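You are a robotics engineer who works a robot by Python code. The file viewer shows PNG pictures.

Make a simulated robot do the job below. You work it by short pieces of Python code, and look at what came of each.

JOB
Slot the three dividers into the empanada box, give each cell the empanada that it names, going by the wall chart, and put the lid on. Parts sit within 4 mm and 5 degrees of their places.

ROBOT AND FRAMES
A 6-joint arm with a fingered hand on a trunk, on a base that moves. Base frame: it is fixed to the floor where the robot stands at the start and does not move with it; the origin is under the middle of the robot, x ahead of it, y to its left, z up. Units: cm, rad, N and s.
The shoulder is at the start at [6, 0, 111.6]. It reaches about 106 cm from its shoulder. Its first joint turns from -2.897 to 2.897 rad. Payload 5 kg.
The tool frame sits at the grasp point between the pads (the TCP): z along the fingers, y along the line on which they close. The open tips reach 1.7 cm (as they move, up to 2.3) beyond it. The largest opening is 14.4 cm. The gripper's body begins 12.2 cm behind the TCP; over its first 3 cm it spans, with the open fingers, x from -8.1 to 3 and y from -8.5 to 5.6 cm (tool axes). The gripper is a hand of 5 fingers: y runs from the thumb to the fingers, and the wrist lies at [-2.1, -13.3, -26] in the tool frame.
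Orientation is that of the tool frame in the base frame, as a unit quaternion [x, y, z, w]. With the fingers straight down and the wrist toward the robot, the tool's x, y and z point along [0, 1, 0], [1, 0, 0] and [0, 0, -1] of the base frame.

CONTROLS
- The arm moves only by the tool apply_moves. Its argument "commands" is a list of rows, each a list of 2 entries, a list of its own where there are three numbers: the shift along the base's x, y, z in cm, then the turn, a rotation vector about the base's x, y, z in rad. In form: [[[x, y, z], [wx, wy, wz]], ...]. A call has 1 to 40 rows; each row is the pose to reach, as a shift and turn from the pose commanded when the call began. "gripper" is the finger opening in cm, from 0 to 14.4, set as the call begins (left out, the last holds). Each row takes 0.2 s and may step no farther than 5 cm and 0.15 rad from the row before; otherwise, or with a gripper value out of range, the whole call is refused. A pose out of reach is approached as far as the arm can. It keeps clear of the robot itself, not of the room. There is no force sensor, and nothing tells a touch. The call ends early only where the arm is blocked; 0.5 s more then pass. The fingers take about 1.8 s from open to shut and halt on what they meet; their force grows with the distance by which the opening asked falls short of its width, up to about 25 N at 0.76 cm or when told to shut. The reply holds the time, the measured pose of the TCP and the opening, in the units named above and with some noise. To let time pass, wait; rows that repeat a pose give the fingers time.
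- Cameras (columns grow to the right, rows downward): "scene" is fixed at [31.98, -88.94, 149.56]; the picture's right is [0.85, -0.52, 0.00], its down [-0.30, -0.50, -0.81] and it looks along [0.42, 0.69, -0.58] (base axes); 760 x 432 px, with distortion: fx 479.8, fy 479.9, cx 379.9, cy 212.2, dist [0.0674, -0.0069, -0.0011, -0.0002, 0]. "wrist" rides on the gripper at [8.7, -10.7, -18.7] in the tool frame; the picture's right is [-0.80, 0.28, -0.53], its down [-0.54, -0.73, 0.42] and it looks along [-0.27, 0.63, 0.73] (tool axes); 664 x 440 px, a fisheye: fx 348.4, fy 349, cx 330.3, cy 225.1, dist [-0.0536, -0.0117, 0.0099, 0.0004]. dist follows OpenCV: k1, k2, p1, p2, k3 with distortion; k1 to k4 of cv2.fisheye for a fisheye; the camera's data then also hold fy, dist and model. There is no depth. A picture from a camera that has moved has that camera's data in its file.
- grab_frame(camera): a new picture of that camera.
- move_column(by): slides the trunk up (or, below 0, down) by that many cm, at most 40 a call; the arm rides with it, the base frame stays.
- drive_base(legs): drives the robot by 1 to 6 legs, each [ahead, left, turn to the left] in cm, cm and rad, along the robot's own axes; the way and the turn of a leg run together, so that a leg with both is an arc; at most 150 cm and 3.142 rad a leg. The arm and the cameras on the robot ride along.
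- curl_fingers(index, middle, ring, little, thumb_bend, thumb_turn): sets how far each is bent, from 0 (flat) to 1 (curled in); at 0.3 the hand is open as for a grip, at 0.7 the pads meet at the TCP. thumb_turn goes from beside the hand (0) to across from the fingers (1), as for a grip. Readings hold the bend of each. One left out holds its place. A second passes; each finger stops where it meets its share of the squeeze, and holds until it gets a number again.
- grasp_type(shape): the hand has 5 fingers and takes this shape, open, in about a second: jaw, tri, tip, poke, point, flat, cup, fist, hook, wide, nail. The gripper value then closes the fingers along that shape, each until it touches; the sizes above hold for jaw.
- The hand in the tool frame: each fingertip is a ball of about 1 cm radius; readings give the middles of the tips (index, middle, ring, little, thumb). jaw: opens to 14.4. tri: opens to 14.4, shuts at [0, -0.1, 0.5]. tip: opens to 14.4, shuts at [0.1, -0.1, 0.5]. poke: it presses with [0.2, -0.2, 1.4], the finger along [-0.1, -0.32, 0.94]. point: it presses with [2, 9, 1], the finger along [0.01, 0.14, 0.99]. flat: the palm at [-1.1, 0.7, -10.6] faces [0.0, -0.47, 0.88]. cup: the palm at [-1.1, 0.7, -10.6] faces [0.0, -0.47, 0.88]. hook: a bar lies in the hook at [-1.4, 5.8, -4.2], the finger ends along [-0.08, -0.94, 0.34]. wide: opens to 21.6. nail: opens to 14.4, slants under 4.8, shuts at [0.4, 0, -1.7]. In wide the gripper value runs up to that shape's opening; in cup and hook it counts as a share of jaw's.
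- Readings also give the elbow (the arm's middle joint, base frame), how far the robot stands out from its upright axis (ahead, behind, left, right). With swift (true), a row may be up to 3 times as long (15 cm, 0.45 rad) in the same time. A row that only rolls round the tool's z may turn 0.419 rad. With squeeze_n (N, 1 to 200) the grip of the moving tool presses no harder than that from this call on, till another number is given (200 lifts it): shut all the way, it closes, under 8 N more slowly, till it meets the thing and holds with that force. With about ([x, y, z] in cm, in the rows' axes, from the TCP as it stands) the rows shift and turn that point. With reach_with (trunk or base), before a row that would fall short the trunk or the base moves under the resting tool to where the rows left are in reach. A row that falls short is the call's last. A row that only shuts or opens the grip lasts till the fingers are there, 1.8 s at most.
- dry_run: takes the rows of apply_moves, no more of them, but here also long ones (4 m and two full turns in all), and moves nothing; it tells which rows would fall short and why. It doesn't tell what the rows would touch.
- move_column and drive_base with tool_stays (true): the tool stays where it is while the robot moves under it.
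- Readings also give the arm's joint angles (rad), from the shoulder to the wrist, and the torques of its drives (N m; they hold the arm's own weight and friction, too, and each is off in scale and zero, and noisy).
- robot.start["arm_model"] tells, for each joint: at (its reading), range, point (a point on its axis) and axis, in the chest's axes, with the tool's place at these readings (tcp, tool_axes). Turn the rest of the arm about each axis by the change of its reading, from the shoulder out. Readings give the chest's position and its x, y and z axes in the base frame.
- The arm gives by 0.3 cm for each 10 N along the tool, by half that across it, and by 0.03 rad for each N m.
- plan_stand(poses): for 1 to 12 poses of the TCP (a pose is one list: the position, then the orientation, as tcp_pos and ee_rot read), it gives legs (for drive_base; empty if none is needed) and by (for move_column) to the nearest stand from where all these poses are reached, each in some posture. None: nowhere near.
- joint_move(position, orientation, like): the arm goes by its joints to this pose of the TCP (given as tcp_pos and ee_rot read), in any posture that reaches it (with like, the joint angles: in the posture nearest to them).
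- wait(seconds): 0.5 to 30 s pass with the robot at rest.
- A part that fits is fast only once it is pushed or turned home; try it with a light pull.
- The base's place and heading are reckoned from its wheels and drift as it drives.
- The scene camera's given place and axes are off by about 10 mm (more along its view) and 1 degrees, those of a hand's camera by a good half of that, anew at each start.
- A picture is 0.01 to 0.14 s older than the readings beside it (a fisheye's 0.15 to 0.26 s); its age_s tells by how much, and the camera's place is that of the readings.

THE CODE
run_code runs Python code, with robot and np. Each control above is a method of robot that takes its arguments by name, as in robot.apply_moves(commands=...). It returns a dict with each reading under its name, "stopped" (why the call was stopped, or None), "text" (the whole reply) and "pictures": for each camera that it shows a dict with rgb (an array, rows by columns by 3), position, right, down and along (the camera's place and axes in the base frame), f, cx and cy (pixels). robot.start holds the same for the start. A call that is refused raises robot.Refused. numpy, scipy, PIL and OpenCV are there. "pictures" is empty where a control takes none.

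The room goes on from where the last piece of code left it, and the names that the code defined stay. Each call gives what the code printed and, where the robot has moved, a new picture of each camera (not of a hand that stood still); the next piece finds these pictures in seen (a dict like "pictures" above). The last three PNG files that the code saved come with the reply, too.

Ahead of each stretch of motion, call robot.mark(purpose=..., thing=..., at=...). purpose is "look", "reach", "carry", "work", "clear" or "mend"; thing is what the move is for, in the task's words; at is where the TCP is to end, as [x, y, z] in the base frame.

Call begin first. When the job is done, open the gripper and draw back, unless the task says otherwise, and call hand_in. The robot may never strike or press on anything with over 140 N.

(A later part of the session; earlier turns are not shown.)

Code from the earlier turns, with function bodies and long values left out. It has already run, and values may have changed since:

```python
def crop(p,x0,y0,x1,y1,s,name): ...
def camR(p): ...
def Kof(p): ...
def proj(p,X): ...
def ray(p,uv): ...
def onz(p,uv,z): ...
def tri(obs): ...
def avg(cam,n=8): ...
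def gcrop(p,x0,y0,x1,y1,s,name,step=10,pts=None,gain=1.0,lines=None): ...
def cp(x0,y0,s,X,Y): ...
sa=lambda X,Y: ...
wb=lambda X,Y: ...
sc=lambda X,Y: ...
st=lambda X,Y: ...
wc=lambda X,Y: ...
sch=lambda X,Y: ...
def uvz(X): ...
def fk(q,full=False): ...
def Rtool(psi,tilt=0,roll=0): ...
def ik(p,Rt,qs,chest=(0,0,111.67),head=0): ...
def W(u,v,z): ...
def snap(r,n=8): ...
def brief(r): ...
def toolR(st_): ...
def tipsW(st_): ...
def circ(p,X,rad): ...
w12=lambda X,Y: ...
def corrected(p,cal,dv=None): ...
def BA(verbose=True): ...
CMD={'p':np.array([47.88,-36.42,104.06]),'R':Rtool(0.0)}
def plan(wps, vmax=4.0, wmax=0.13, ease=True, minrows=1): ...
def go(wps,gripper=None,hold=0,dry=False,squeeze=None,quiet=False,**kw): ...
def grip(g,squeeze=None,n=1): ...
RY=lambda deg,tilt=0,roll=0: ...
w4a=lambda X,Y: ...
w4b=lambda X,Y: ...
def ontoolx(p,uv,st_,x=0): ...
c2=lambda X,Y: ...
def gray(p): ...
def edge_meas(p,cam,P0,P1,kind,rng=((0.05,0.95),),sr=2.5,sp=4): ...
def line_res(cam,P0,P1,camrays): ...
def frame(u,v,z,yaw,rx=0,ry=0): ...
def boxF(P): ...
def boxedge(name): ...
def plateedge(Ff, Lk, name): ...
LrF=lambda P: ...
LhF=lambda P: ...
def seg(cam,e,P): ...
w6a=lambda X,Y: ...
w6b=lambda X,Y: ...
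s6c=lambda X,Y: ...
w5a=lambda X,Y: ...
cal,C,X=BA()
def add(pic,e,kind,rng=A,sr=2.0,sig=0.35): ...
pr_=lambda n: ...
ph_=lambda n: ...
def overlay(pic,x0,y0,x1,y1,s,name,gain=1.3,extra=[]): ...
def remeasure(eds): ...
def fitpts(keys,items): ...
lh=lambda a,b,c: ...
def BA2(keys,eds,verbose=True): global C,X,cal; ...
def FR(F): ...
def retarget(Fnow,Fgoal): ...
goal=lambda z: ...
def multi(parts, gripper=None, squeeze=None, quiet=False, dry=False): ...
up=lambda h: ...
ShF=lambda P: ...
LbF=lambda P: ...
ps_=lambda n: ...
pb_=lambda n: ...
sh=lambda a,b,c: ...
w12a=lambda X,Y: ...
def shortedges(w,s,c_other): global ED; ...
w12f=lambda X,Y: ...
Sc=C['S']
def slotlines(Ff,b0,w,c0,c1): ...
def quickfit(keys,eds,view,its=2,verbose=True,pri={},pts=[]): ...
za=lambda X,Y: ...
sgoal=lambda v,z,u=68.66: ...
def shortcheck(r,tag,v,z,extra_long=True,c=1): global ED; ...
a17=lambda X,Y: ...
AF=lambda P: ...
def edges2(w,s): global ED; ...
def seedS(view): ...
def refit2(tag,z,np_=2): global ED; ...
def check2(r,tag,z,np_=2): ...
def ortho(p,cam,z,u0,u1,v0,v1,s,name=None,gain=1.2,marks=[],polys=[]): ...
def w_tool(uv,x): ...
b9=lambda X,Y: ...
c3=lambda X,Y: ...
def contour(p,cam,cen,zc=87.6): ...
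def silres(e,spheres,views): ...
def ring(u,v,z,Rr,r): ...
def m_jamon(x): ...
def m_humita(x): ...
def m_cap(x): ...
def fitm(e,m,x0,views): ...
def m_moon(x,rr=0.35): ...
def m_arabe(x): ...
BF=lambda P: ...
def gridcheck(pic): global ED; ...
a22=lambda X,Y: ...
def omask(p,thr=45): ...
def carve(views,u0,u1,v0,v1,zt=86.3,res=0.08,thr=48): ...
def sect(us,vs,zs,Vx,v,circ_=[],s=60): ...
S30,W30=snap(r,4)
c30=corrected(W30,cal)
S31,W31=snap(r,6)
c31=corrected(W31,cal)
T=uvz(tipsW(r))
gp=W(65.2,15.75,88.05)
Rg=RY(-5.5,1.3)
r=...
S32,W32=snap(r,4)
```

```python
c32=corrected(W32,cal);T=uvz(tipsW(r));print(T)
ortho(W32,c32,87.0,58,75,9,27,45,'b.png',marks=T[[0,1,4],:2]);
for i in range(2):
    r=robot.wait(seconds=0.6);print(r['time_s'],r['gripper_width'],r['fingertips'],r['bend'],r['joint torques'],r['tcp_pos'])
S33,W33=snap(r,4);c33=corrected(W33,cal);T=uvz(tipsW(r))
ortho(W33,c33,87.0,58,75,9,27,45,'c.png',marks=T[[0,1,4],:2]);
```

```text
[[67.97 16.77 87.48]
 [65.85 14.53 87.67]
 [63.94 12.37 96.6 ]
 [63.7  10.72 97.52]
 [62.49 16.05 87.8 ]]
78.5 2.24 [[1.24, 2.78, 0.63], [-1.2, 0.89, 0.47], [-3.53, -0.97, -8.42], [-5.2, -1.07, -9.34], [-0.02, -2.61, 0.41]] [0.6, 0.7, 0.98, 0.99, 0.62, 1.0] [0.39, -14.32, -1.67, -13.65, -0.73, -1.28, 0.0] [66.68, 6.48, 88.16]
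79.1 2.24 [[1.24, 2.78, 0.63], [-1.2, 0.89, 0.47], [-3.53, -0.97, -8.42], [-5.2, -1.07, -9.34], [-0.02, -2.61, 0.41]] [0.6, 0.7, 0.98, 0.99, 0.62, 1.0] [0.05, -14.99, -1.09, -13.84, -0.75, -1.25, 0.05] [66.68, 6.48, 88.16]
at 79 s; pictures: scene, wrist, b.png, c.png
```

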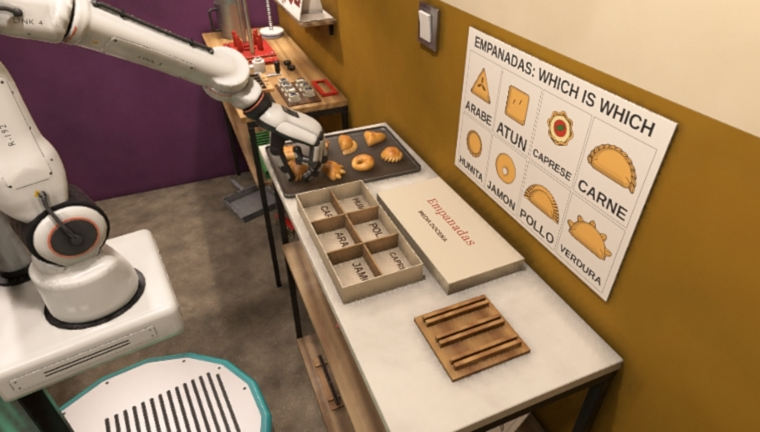

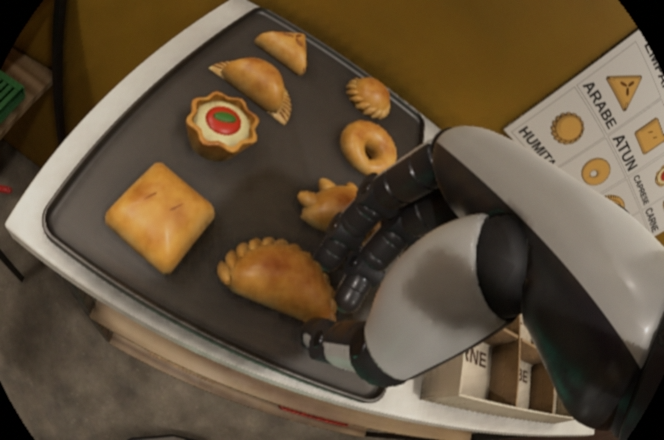

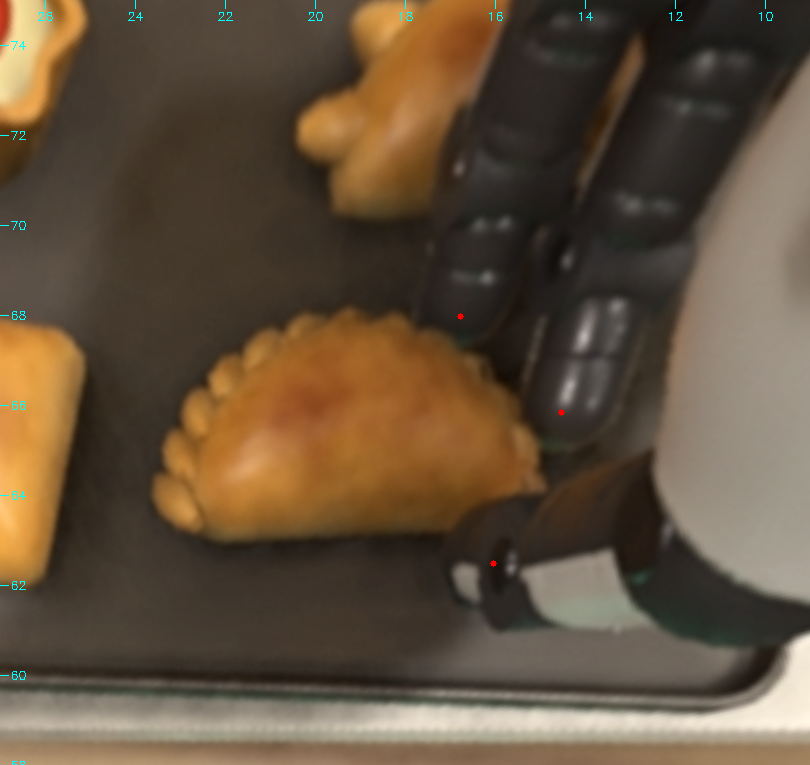

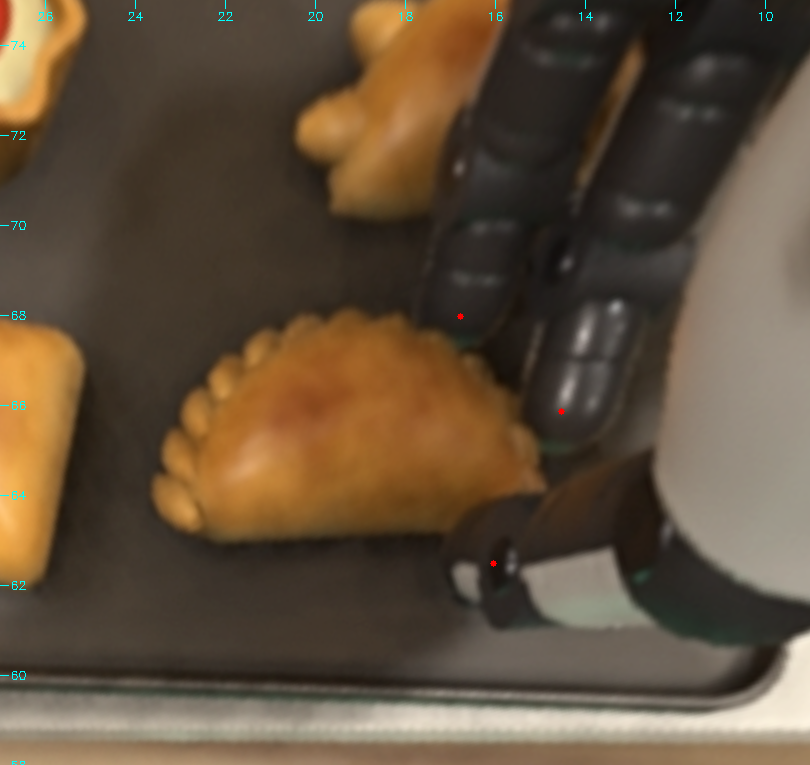

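```python
robot.mark(purpose='mend',thing='carne empanada',at=W(65.4,19.2,88).round(1).tolist())
r=grip(5.0)
r=go([up(3),(W(65.4,19.0,94),RY(1,0))],vmax=2)
r=robot.grasp_type(shape='nail');brief(r)
r=go([(W(65.4,19.0,91.0),RY(1,0))],gripper=5.4,vmax=1.0,hold=2)
S34,W34=snap(r,8);c34=corrected(W34,cal);T=uvz(tipsW(r));print(T)
gcrop(W34,180,160,440,420,5,'a.png',gain=1.5,pts=proj(c34,tipsW(r)))
gcrop(S34,260,120,360,195,11,'c.png',gain=1.6,pts=proj(Sc,tipsW(r)))
```

```text
{'stopped': None, 'time_s': 80.8, 'tcp_pos': [66.66, 6.5, 88.15], 'ee_rot': [0.787, 0.617, -0.005, -0.008], 'gripper_width': 5.65, 'joint angles': [-0.269, -0.145, 0.0, 2.281, -0.763, 0.604, 0.815], 'robot x, y, heading': [13.12, -2.12, -0.005], 'chest position': [13.49, -1.88, 97.62]}
tips [[1.27, 4.67, 0.65], [-1.26, 3.56, 0.54], [-3.52, -1.06, -7.89], [-5.09, -1.07, -8.8], [0.03, -3.71, 0.42]] [0.5, 0.56, 0.95, 0.96, 0.56, 1.0]
{'stopped': None, 'time_s': 82.6, 'tcp_pos': [67.52, 9.62, 94.0], 'ee_rot': [0.751, 0.66, 0.001, 0.001], 'gripper_width': 5.02, 'joint angles': [-0.314, -0.194, 0.0, 2.182, -0.649, 0.703, 0.572], 'robot x, y, heading': [13.12, -2.12, -0.005], 'chest position': [13.51, -1.87, 97.62]}
tips [[1.16, 3.52, 0.64], [-1.26, 3.56, 0.54], [-3.52, -1.06, -7.89], [-5.09, -1.07, -8.8], [0.03, -3.71, 0.42]] [0.56, 0.56, 0.95, 0.96, 0.56, 1.0]
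uvz [65.49 19.04 94.  ] err [0.1  0.02 0.  ] [-0.0002, -0.0028, -0.0049] 6 rows
{'stopped': None, 'time_s': 83.5, 'tcp_pos': [67.52, 9.6, 93.99], 'ee_rot': [0.751, 0.66, 0.001, 0.001], 'gripper_width': 13.51, 'joint angles': [-0.312, -0.194, 0.0, 2.182, -0.648, 0.702, 0.572], 'robot x, y, heading': [13.13, -2.12, -0.005], 'chest position': [13.51, -1.87, 97.62]}
tips [[-0.03, 7.96, 0.4], [-1.18, -0.52, -6.45], [-3.52, -1.06, -7.89], [-5.09, -1.07, -8.8], [-0.07, -8.2, 0.29]] [0.3, 0.92, 0.95, 0.96, 0.34, 0.98]
{'stopped': None, 'time_s': 85.5, 'tcp_pos': [67.47, 9.62, 91.03], 'ee_rot': [0.751, 0.66, 0.001, 0.001], 'gripper_width': 5.36, 'joint angles': [-0.311, -0.161, 0.0, 2.229, -0.682, 0.62, 0.661], 'robot x, y, heading': [13.13, -2.12, -0.005], 'chest position': [13.51, -1.87, 97.62]}
tips [[0.1, 3.68, -1.13], [-1.2, -0.53, -6.72], [-3.42, -1.0, -7.87], [-5.09, -1.07, -8.8], [0.15, -3.82, -1.17]] [0.62, 0.93, 0.95, 0.96, 0.47, 1.0]
uvz [65.44 19.03 91.03] err [0.05 0.02 0.03] [-0.0002, -0.0028, -0.0049] 7 rows
[[69.12 19.18 92.17]
 [64.91 17.82 97.75]
 [64.46 15.6  98.9 ]
 [64.41 13.93 99.83]
 [61.62 19.13 92.19]]
at 86 s; pictures: scene, wrist, a.png, c.png
```

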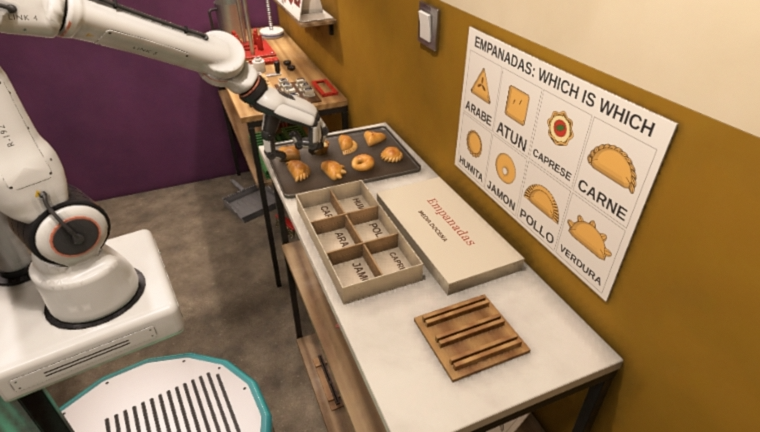

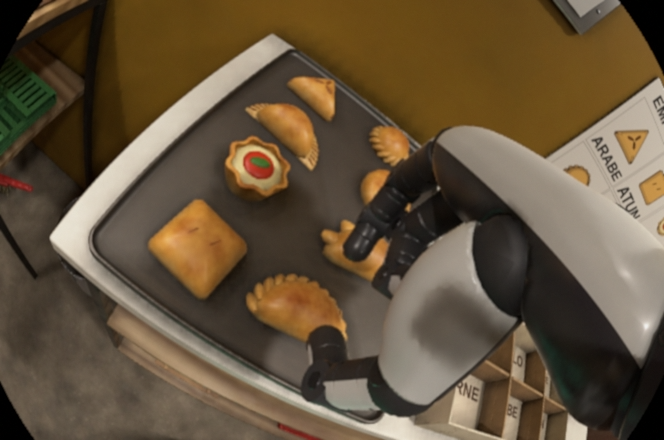

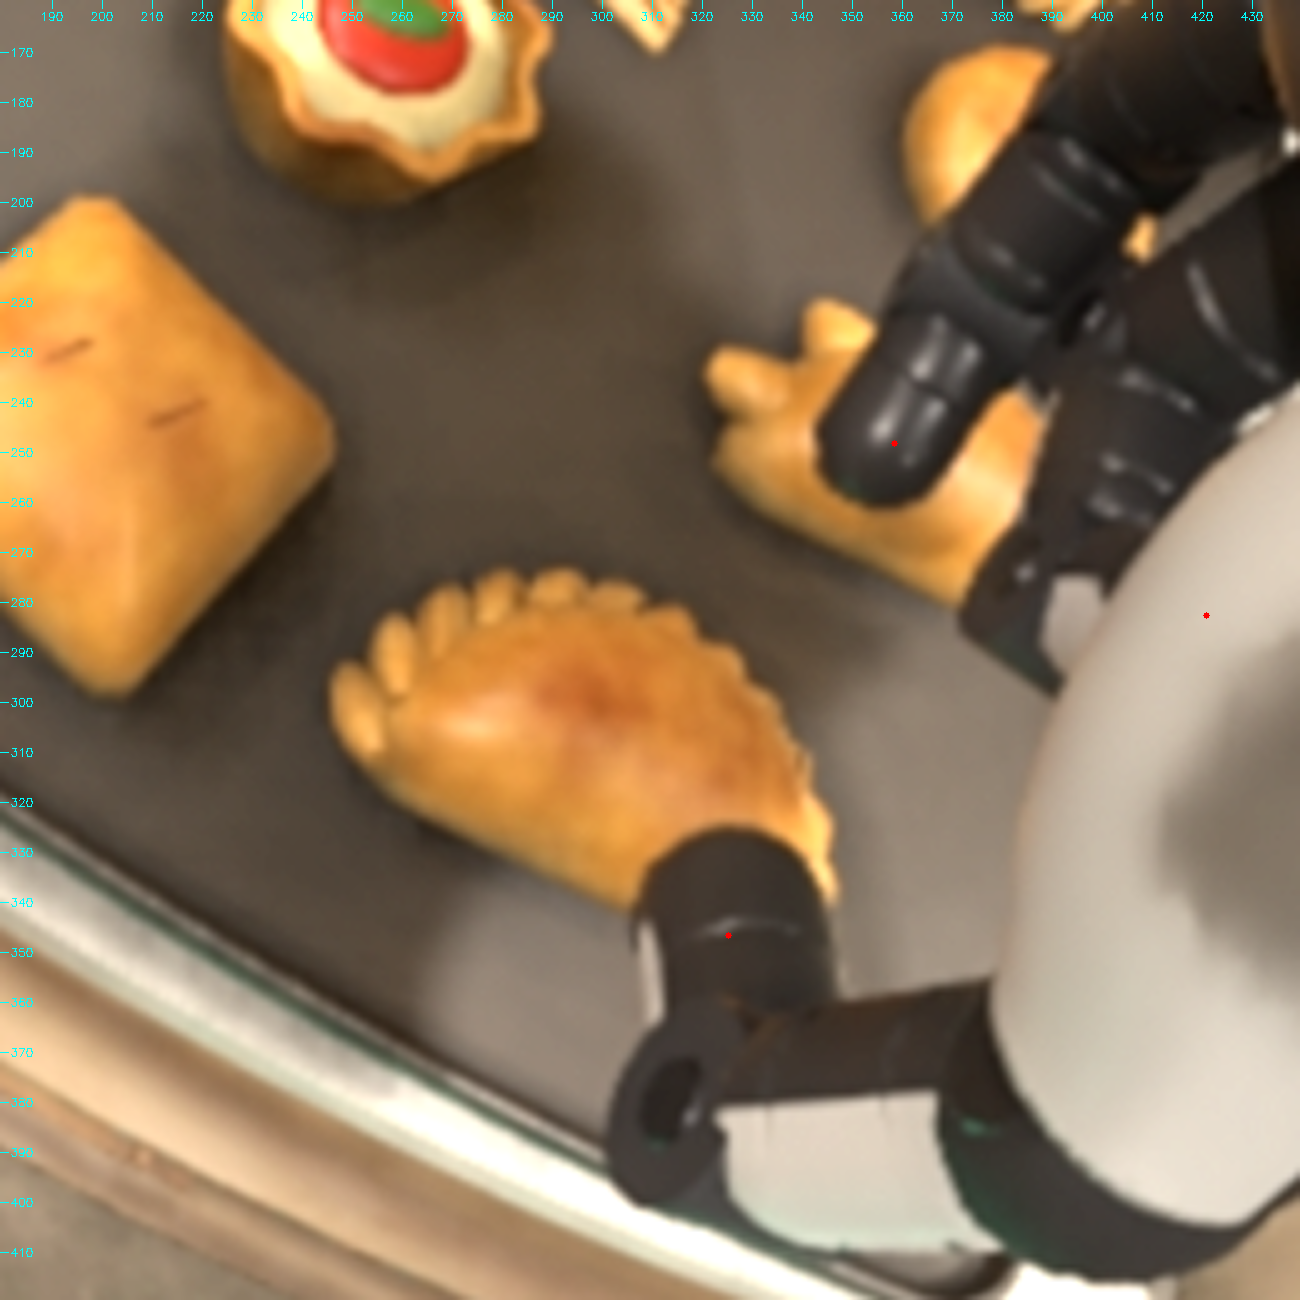

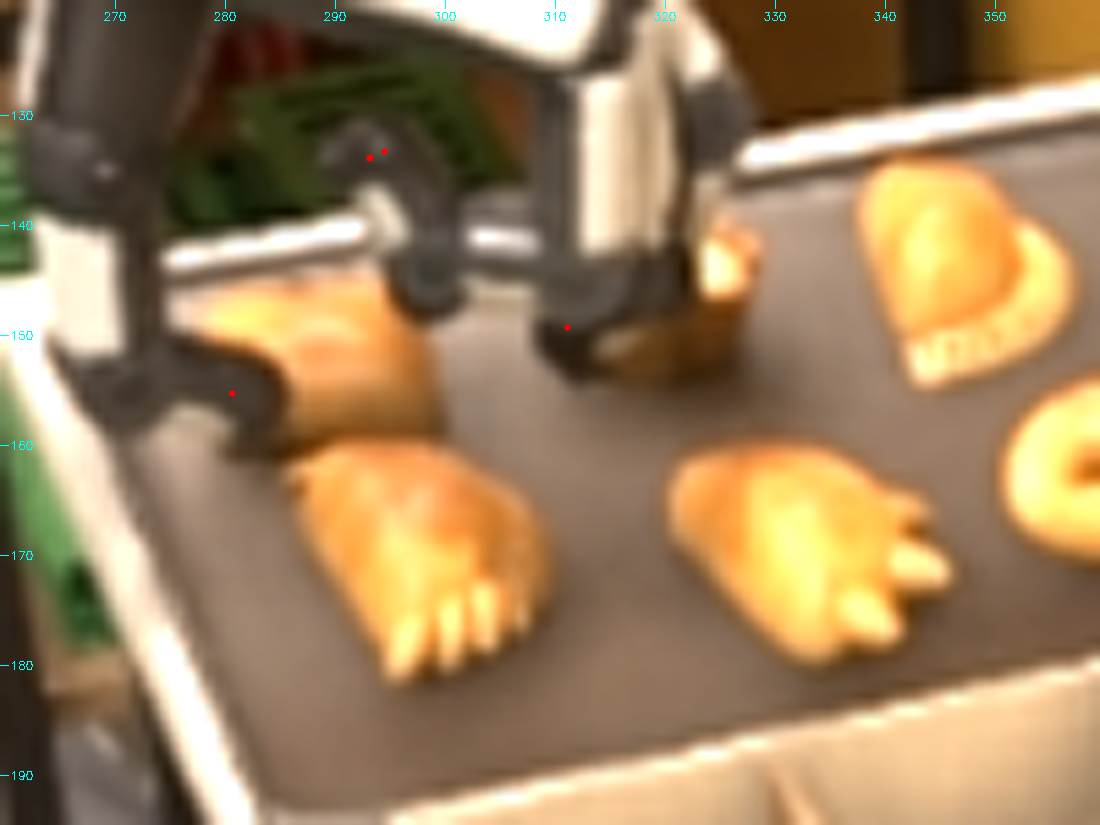

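```python
r=go([(W(65.4,19.25,88.8),RY(11,0))],gripper=4.85,vmax=0.8,wmax=0.05)
S35,W35=snap(r,8);c35=corrected(W35,cal);T=uvz(tipsW(r));print(T,r['joint torques'])
ortho(W35,c35,87.0,58,75,10,28,45,'b.png',marks=T[[0,4],:2]);
gcrop(S35,260,120,360,195,11,'c.png',gain=1.6,pts=proj(Sc,tipsW(r)))
```

```text
{'stopped': None, 'time_s': 86.9, 'tcp_pos': [67.56, 9.85, 88.93], 'ee_rot': [0.69, 0.724, -0.001, 0.001], 'gripper_width': 4.41, 'joint angles': [-0.255, -0.14, 0.0, 2.264, -0.445, 0.464, 0.351], 'robot x, y, heading': [13.13, -2.12, -0.005], 'chest position': [13.51, -1.87, 97.62]}
tips [[0.18, 3.4, -1.46], [-1.2, -0.53, -6.72], [-3.47, -1.05, -7.86], [-5.21, -1.24, -8.81], [0.19, -3.52, -1.77]] [0.66, 0.93, 0.95, 0.96, 0.48, 1.0]
uvz [65.5  19.27 88.93] err [0.1  0.01 0.13] [-0.0028, -0.0001, -0.0025] 5 rows
[[68.8  20.09 90.39]
 [65.2  18.01 95.65]
 [65.12 15.69 96.8 ]
 [65.26 13.95 97.75]
 [62.   18.8  90.7 ]] [1.26, -17.8, -1.73, -15.84, -0.4, -2.19, 0.12]
at 87 s; pictures: scene, wrist, b.png, c.png
```

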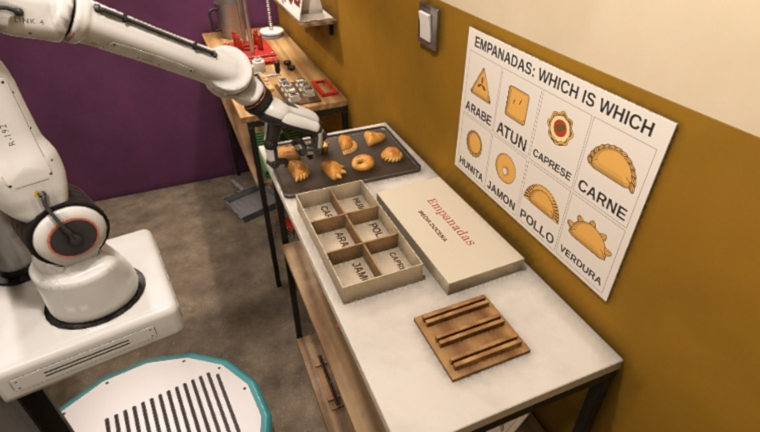

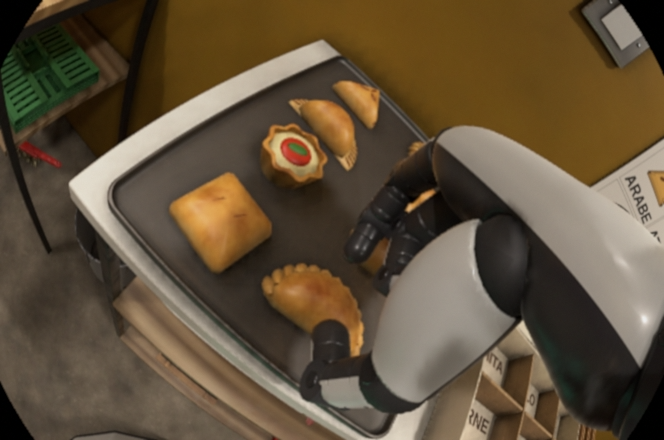

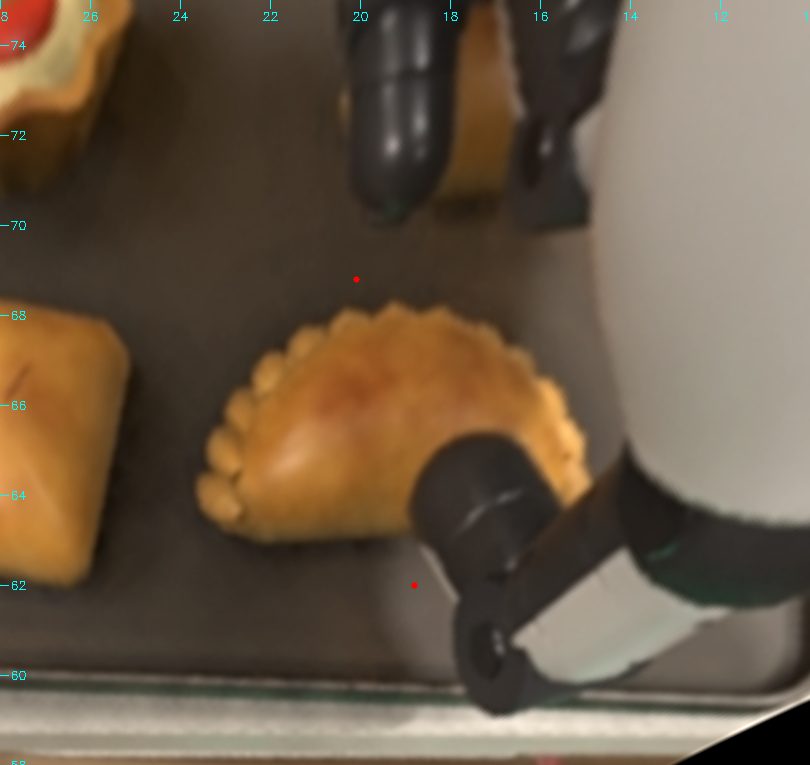

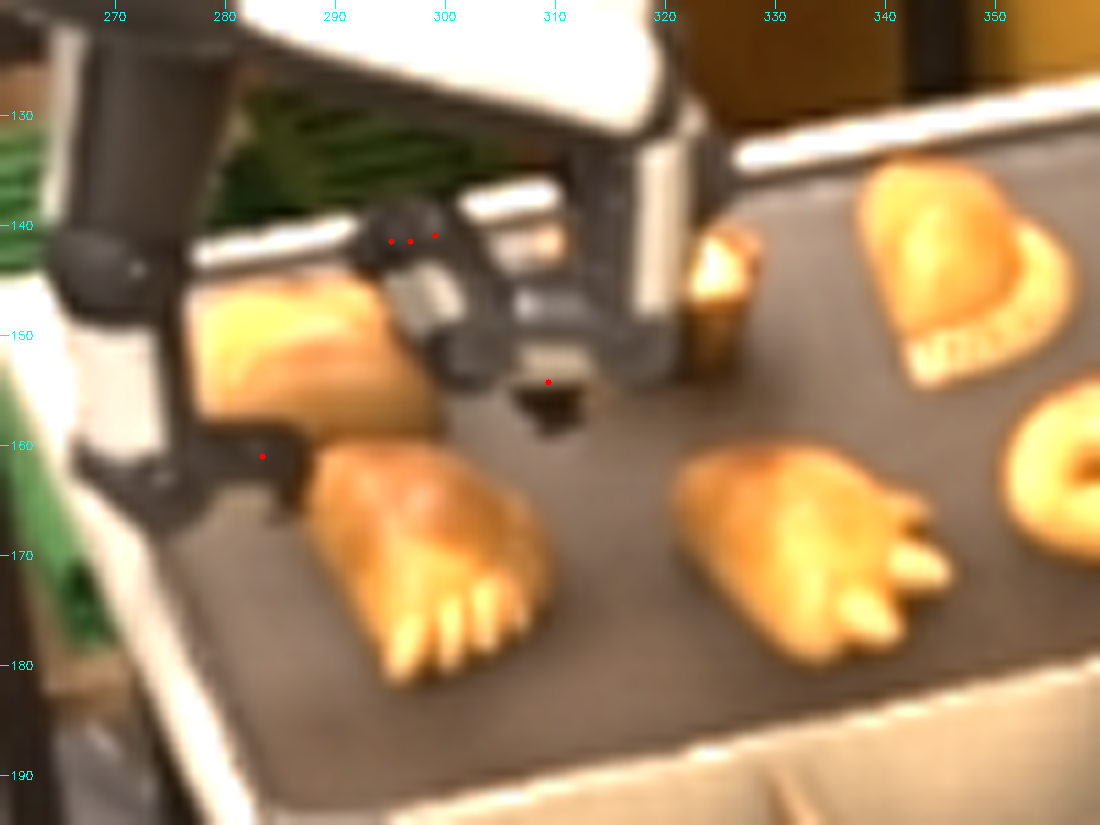

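```python
gcrop(W35,320,170,460,330,7,'a.png',gain=2.2)
print(w_tool([(378,284),(385,273)],-0.2),w_tool([(391,296)],-2.2))
e=lambda X,Y:cp(260,120,11,X,Y)
print('little',ontoolx(Sc,[e(478,355),e(645,345),e(478,390)],S35['state'],-5.6),'thumb',ontoolx(Sc,[e(262,455),e(160,485),e(160,528),e(290,520)],S35['state'],0),'idx',ontoolx(Sc,[e(552,435)],S35['state'],0.2))
```

```text
[[-0.2  -0.37 -4.46]
 [-0.2   0.21 -4.87]] [[-2.2   0.38 -3.12]]
little [[-5.6  -0.76 -6.06]
 [-5.6   3.07 -5.13]
 [-5.6  -0.85 -5.26]] thumb [[ 0.   -3.58 -1.92]
 [ 0.   -5.95 -1.94]
 [ 0.   -6.1  -0.92]
 [ 0.   -3.15 -0.15]] idx [[ 0.2   3.38 -0.12]]
at 87 s; pictures: a.png
```

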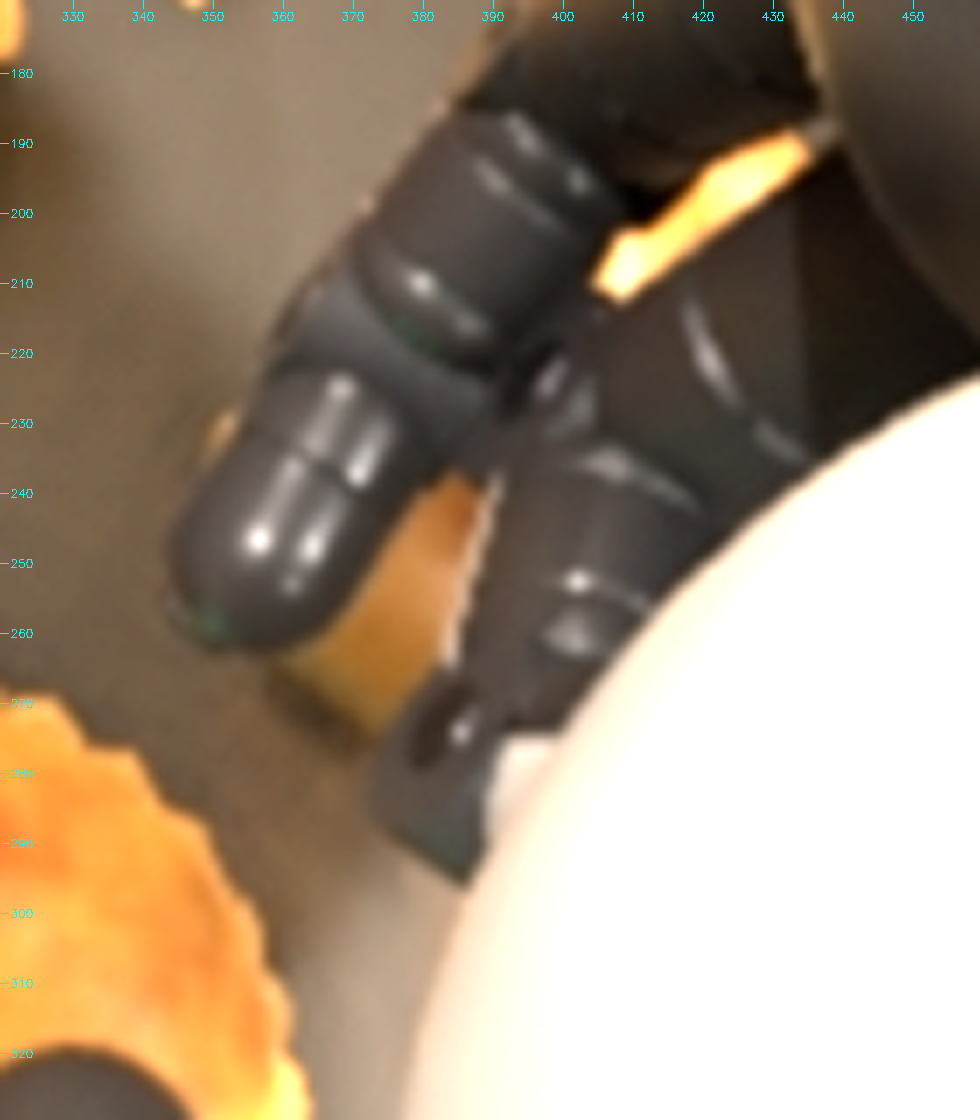

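```python
r=go([(W(65.42,19.25,86.15),RY(11,0))],vmax=0.7)
S36,W36=snap(r,6);c36=corrected(W36,cal);T=uvz(tipsW(r));print(T,r['joint torques'])
gcrop(W36,180,160,440,420,5,'a.png',gain=1.5,pts=proj(c36,tipsW(r)))
gcrop(S36,260,120,360,195,11,'c.png',gain=1.6,pts=proj(Sc,tipsW(r)))
```

```text
{'stopped': None, 'time_s': 88.4, 'tcp_pos': [67.56, 10.02, 86.19], 'ee_rot': [0.69, 0.724, 0.0, 0.001], 'gripper_width': 4.51, 'joint angles': [-0.258, -0.096, 0.0, 2.295, -0.496, 0.384, 0.45], 'robot x, y, heading': [13.13, -2.12, -0.005], 'chest position': [13.52, -1.87, 97.62]}
tips [[0.17, 3.52, -1.5], [-1.2, -0.53, -6.72], [-3.53, -1.02, -7.82], [-5.19, -1.16, -8.8], [0.19, -3.52, -1.77]] [0.66, 0.93, 0.95, 0.96, 0.48, 1.0]
uvz [65.47 19.44 86.19] err [0.08 0.18 0.04] [-0.0014, -0.0014, -0.0025] 6 rows
[[68.9  20.27 87.69]
 [65.17 18.17 92.91]
 [65.12 15.79 94.01]
 [65.3  14.13 95.  ]
 [61.98 18.97 87.95]] [-0.05, -17.3, -1.66, -15.51, -0.52, -2.06, 0.15]
at 88 s; pictures: scene, wrist, a.png, c.png
```

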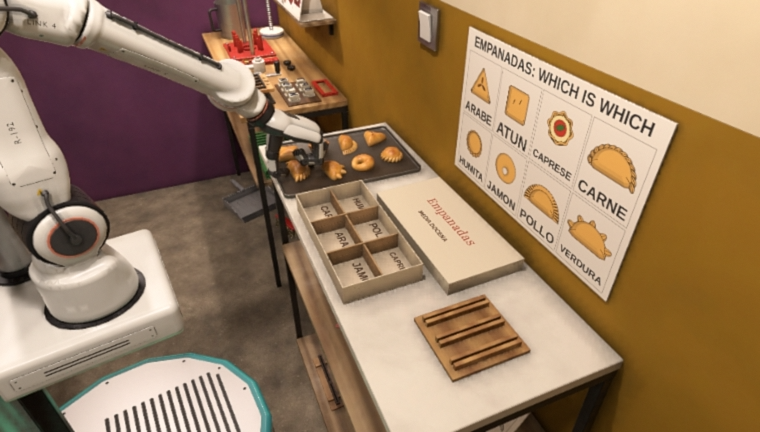

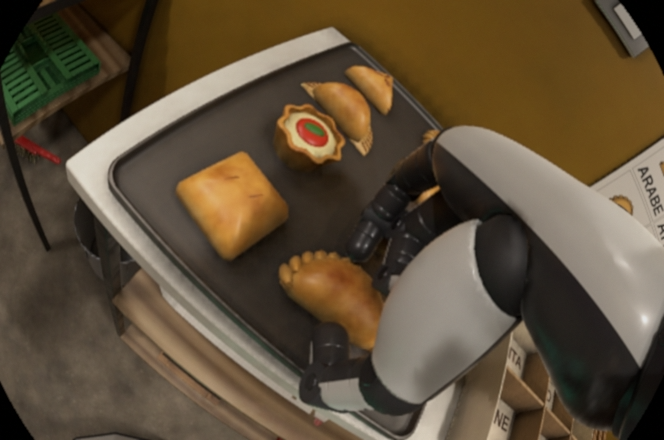

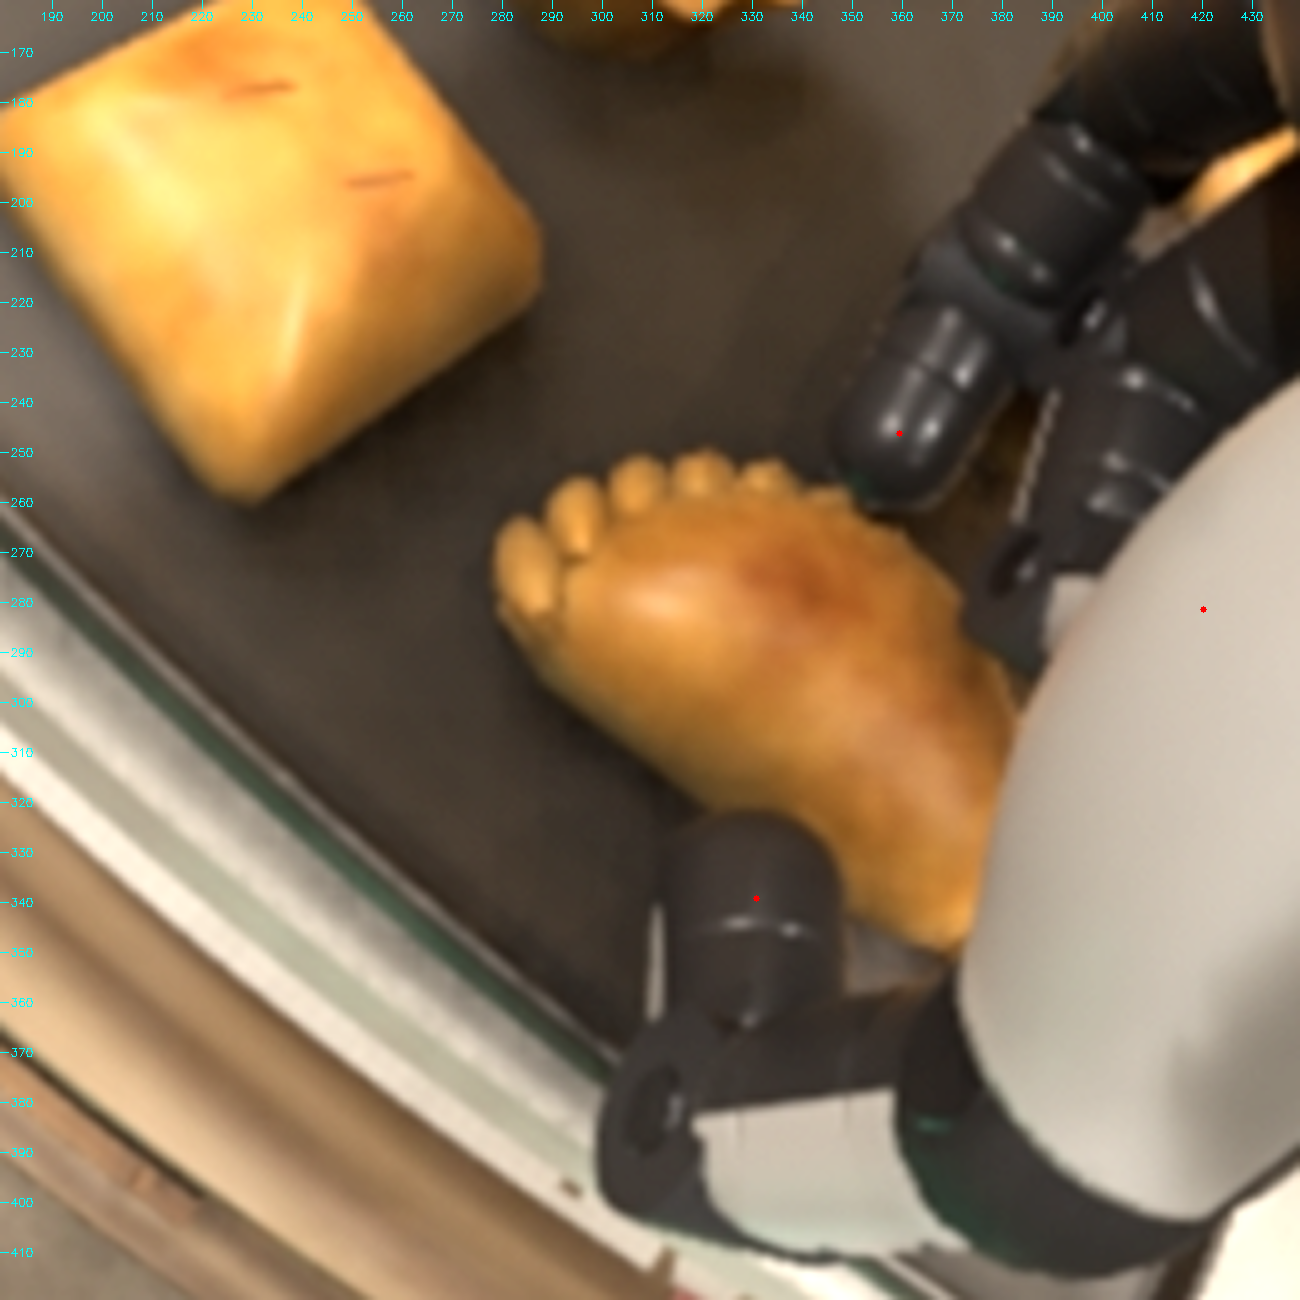

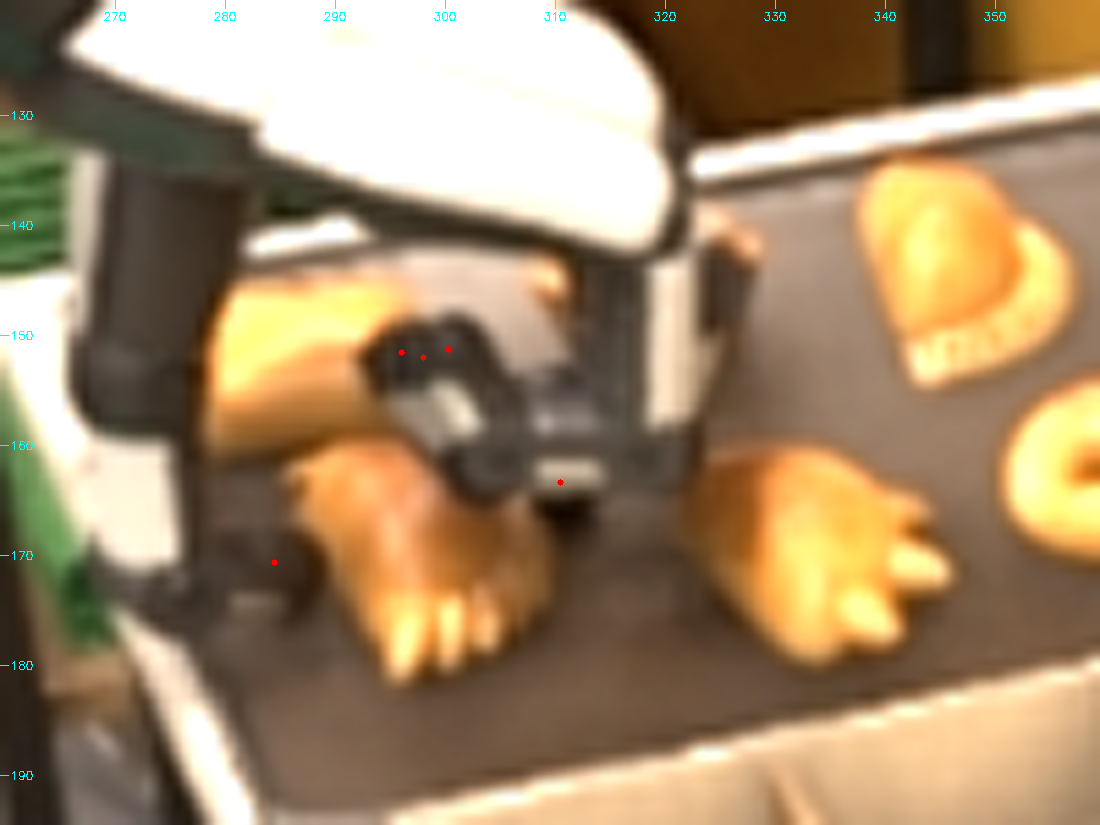

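```python
import inspect
from PIL import Image
a=robot.grab_frame(camera='wrist'); b=robot.grab_frame(camera='scene')
print(a.keys())
print(a['text'])
Image.fromarray(a['pictures']['wrist']['rgb']).resize((1328,880),Image.LANCZOS).save('w.png')
Image.fromarray(b['pictures']['scene']['rgb']).resize((1520,864),Image.LANCZOS).save('s.png')
```

```text
dict_keys(['stopped', 'text', 'taken', 'pictures'])
taken
at 88 s; pictures: w.png, s.png
```

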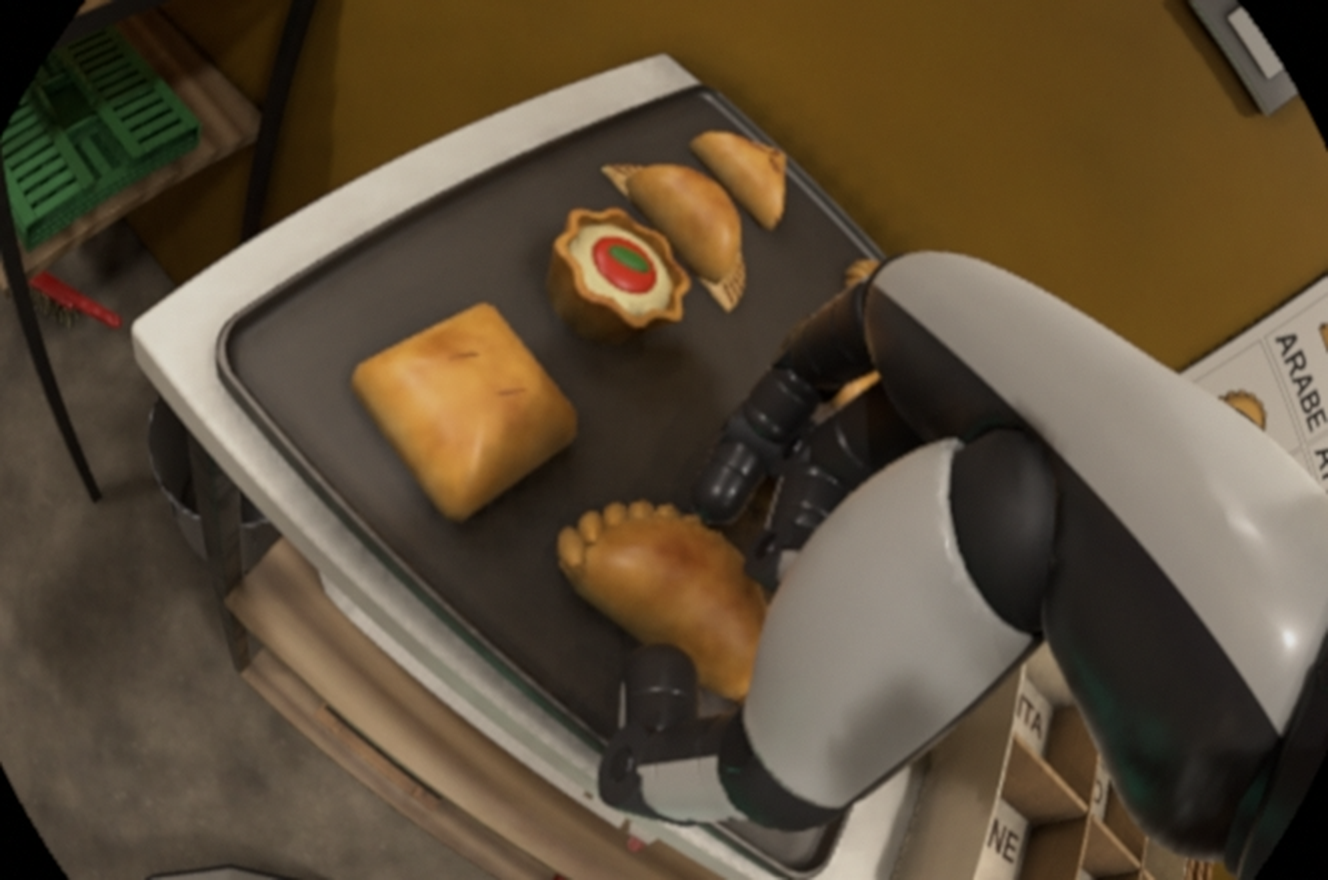

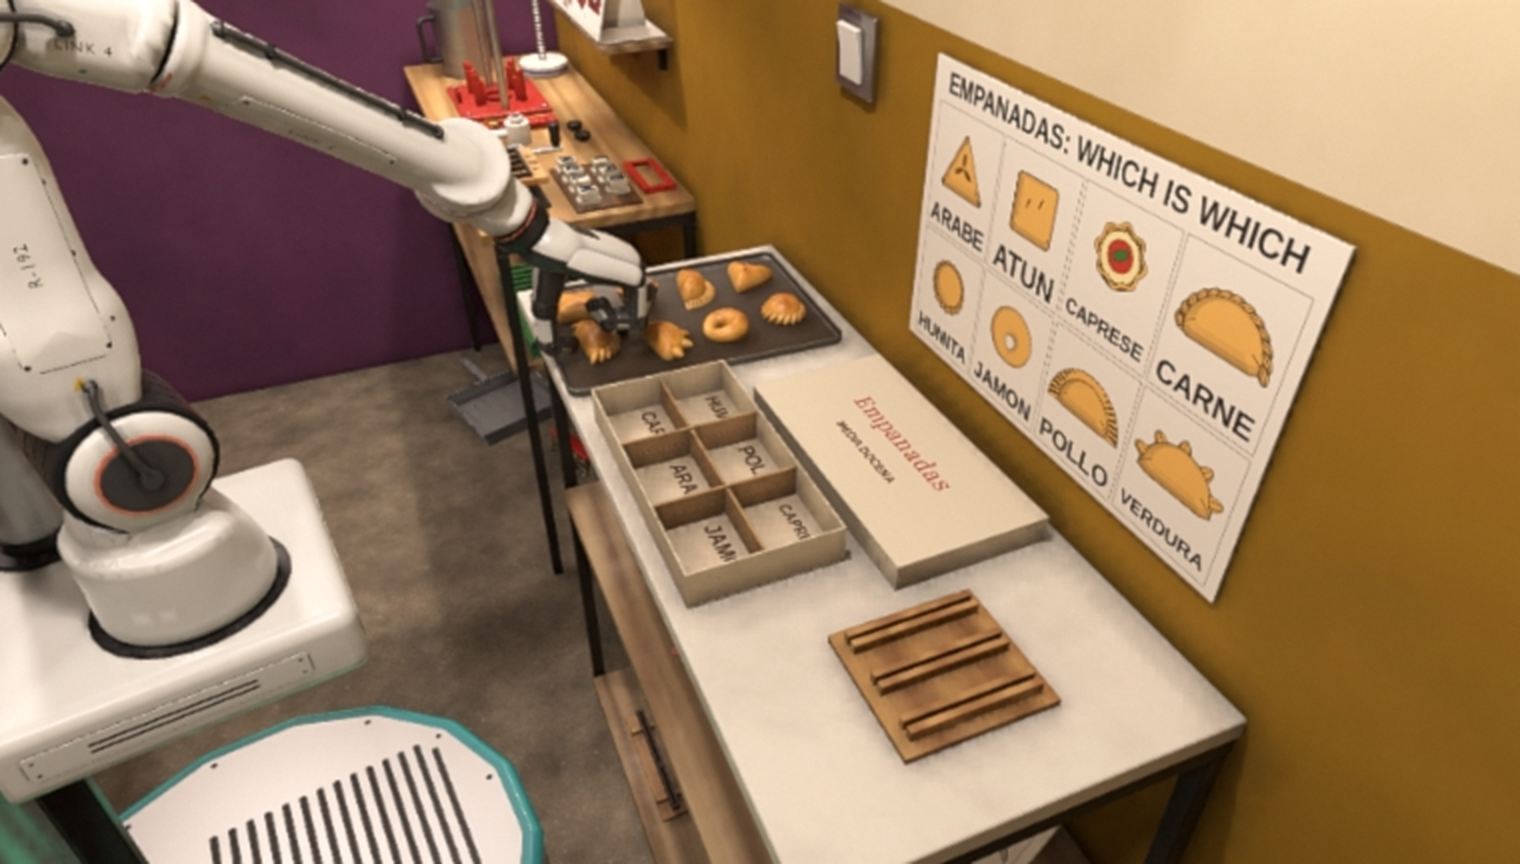

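```python
robot.mark(purpose='mend',thing='carne empanada',at=[float(x) for x in W(65.42,19.25,86.0)])
print(uvz(CMD['p']))
r=go([(W(65.42,19.25,86.0),CMD['R'])],quiet=True)
print([k for k in r.keys()])
tq=[k for k in r if 'torq' in k][0]
print(r[tq],r['tcp_pos'],uvz(tipsW(r)).round(2).tolist())
r=grip(0,squeeze=8)
print(r[tq],uvz(tipsW(r)).round(2).tolist())
r=robot.wait(seconds=1.0);brief(r)
print(r[tq],uvz(tipsW(r)).round(2).tolist())
s,w=snap(r,4)
gcrop(w,230,180,430,420,4,'w.png',gain=1.5)
gcrop(s,240,120,360,200,8,'s.png',gain=1.2)
```

```text
[[65.42 19.25 86.15]]
['stopped', 'text', 'time_s', 'tcp_pos', 'ee_rot', 'gripper_width', 'shape', 'bend', 'fingertips', 'joint angles', 'joint torques', 'elbow', "joints allow a turn about the tool's z of", 'trunk travel left (down, up)', 'robot x, y, heading', 'stands out', 'chest position', 'chest axes', 'pictures']
[1.12, -17.43, -1.17, -15.67, -0.39, -2.11, 0.13] [67.46, 10.01, 85.98] [[68.8, 20.25, 87.48], [65.08, 18.16, 92.7], [65.04, 15.78, 93.81], [65.21, 14.12, 94.79], [61.88, 18.94, 87.75]]
{'stopped': None, 'time_s': 89.8, 'tcp_pos': [67.45, 10.0, 85.97], 'ee_rot': [0.69, 0.724, 0.0, 0.001], 'gripper_width': 4.29, 'joint angles': [-0.257, -0.096, 0.0, 2.297, -0.499, 0.38, 0.454], 'robot x, y, heading': [13.13, -2.12, -0.005], 'chest position': [13.52, -1.87, 97.62]}
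tips [[0.19, 3.24, -1.69], [-1.22, -0.47, -7.54], [-3.42, -1.05, -8.52], [-5.11, -0.97, -9.41], [0.26, -3.06, -1.84]] [0.68, 0.97, 0.98, 0.99, 0.48, 1.0]
[0.75, -17.6, -1.74, -15.66, -0.44, -2.03, 0.09] [[68.51, 20.2, 87.66], [65.12, 18.13, 93.51], [64.97, 15.86, 94.49], [65.36, 14.21, 95.39], [62.31, 19.09, 87.81]]
{'stopped': None, 'time_s': 90.8, 'tcp_pos': [67.46, 10.0, 85.97], 'ee_rot': [0.69, 0.724, 0.0, 0.001], 'gripper_width': 4.28, 'joint angles': [-0.257, -0.096, 0.0, 2.297, -0.499, 0.38, 0.454], 'robot x, y, heading': [13.13, -2.12, -0.005], 'chest position': [13.52, -1.87, 97.62]}
tips [[0.19, 3.24, -1.69], [-1.16, -0.32, -8.38], [-3.55, -0.69, -9.33], [-5.21, -0.82, -9.95], [0.26, -3.06, -1.84]] [0.68, 1.0, 1.0, 1.0, 0.48, 1.0]
[1.12, -18.22, -1.76, -15.93, -0.4, -2.08, 0.04] [[68.52, 20.2, 87.66], [65.27, 18.22, 94.35], [65.35, 15.8, 95.3], [65.54, 14.15, 95.93], [62.32, 19.09, 87.81]]
at 91 s; pictures: scene, wrist, w.png, s.png
```

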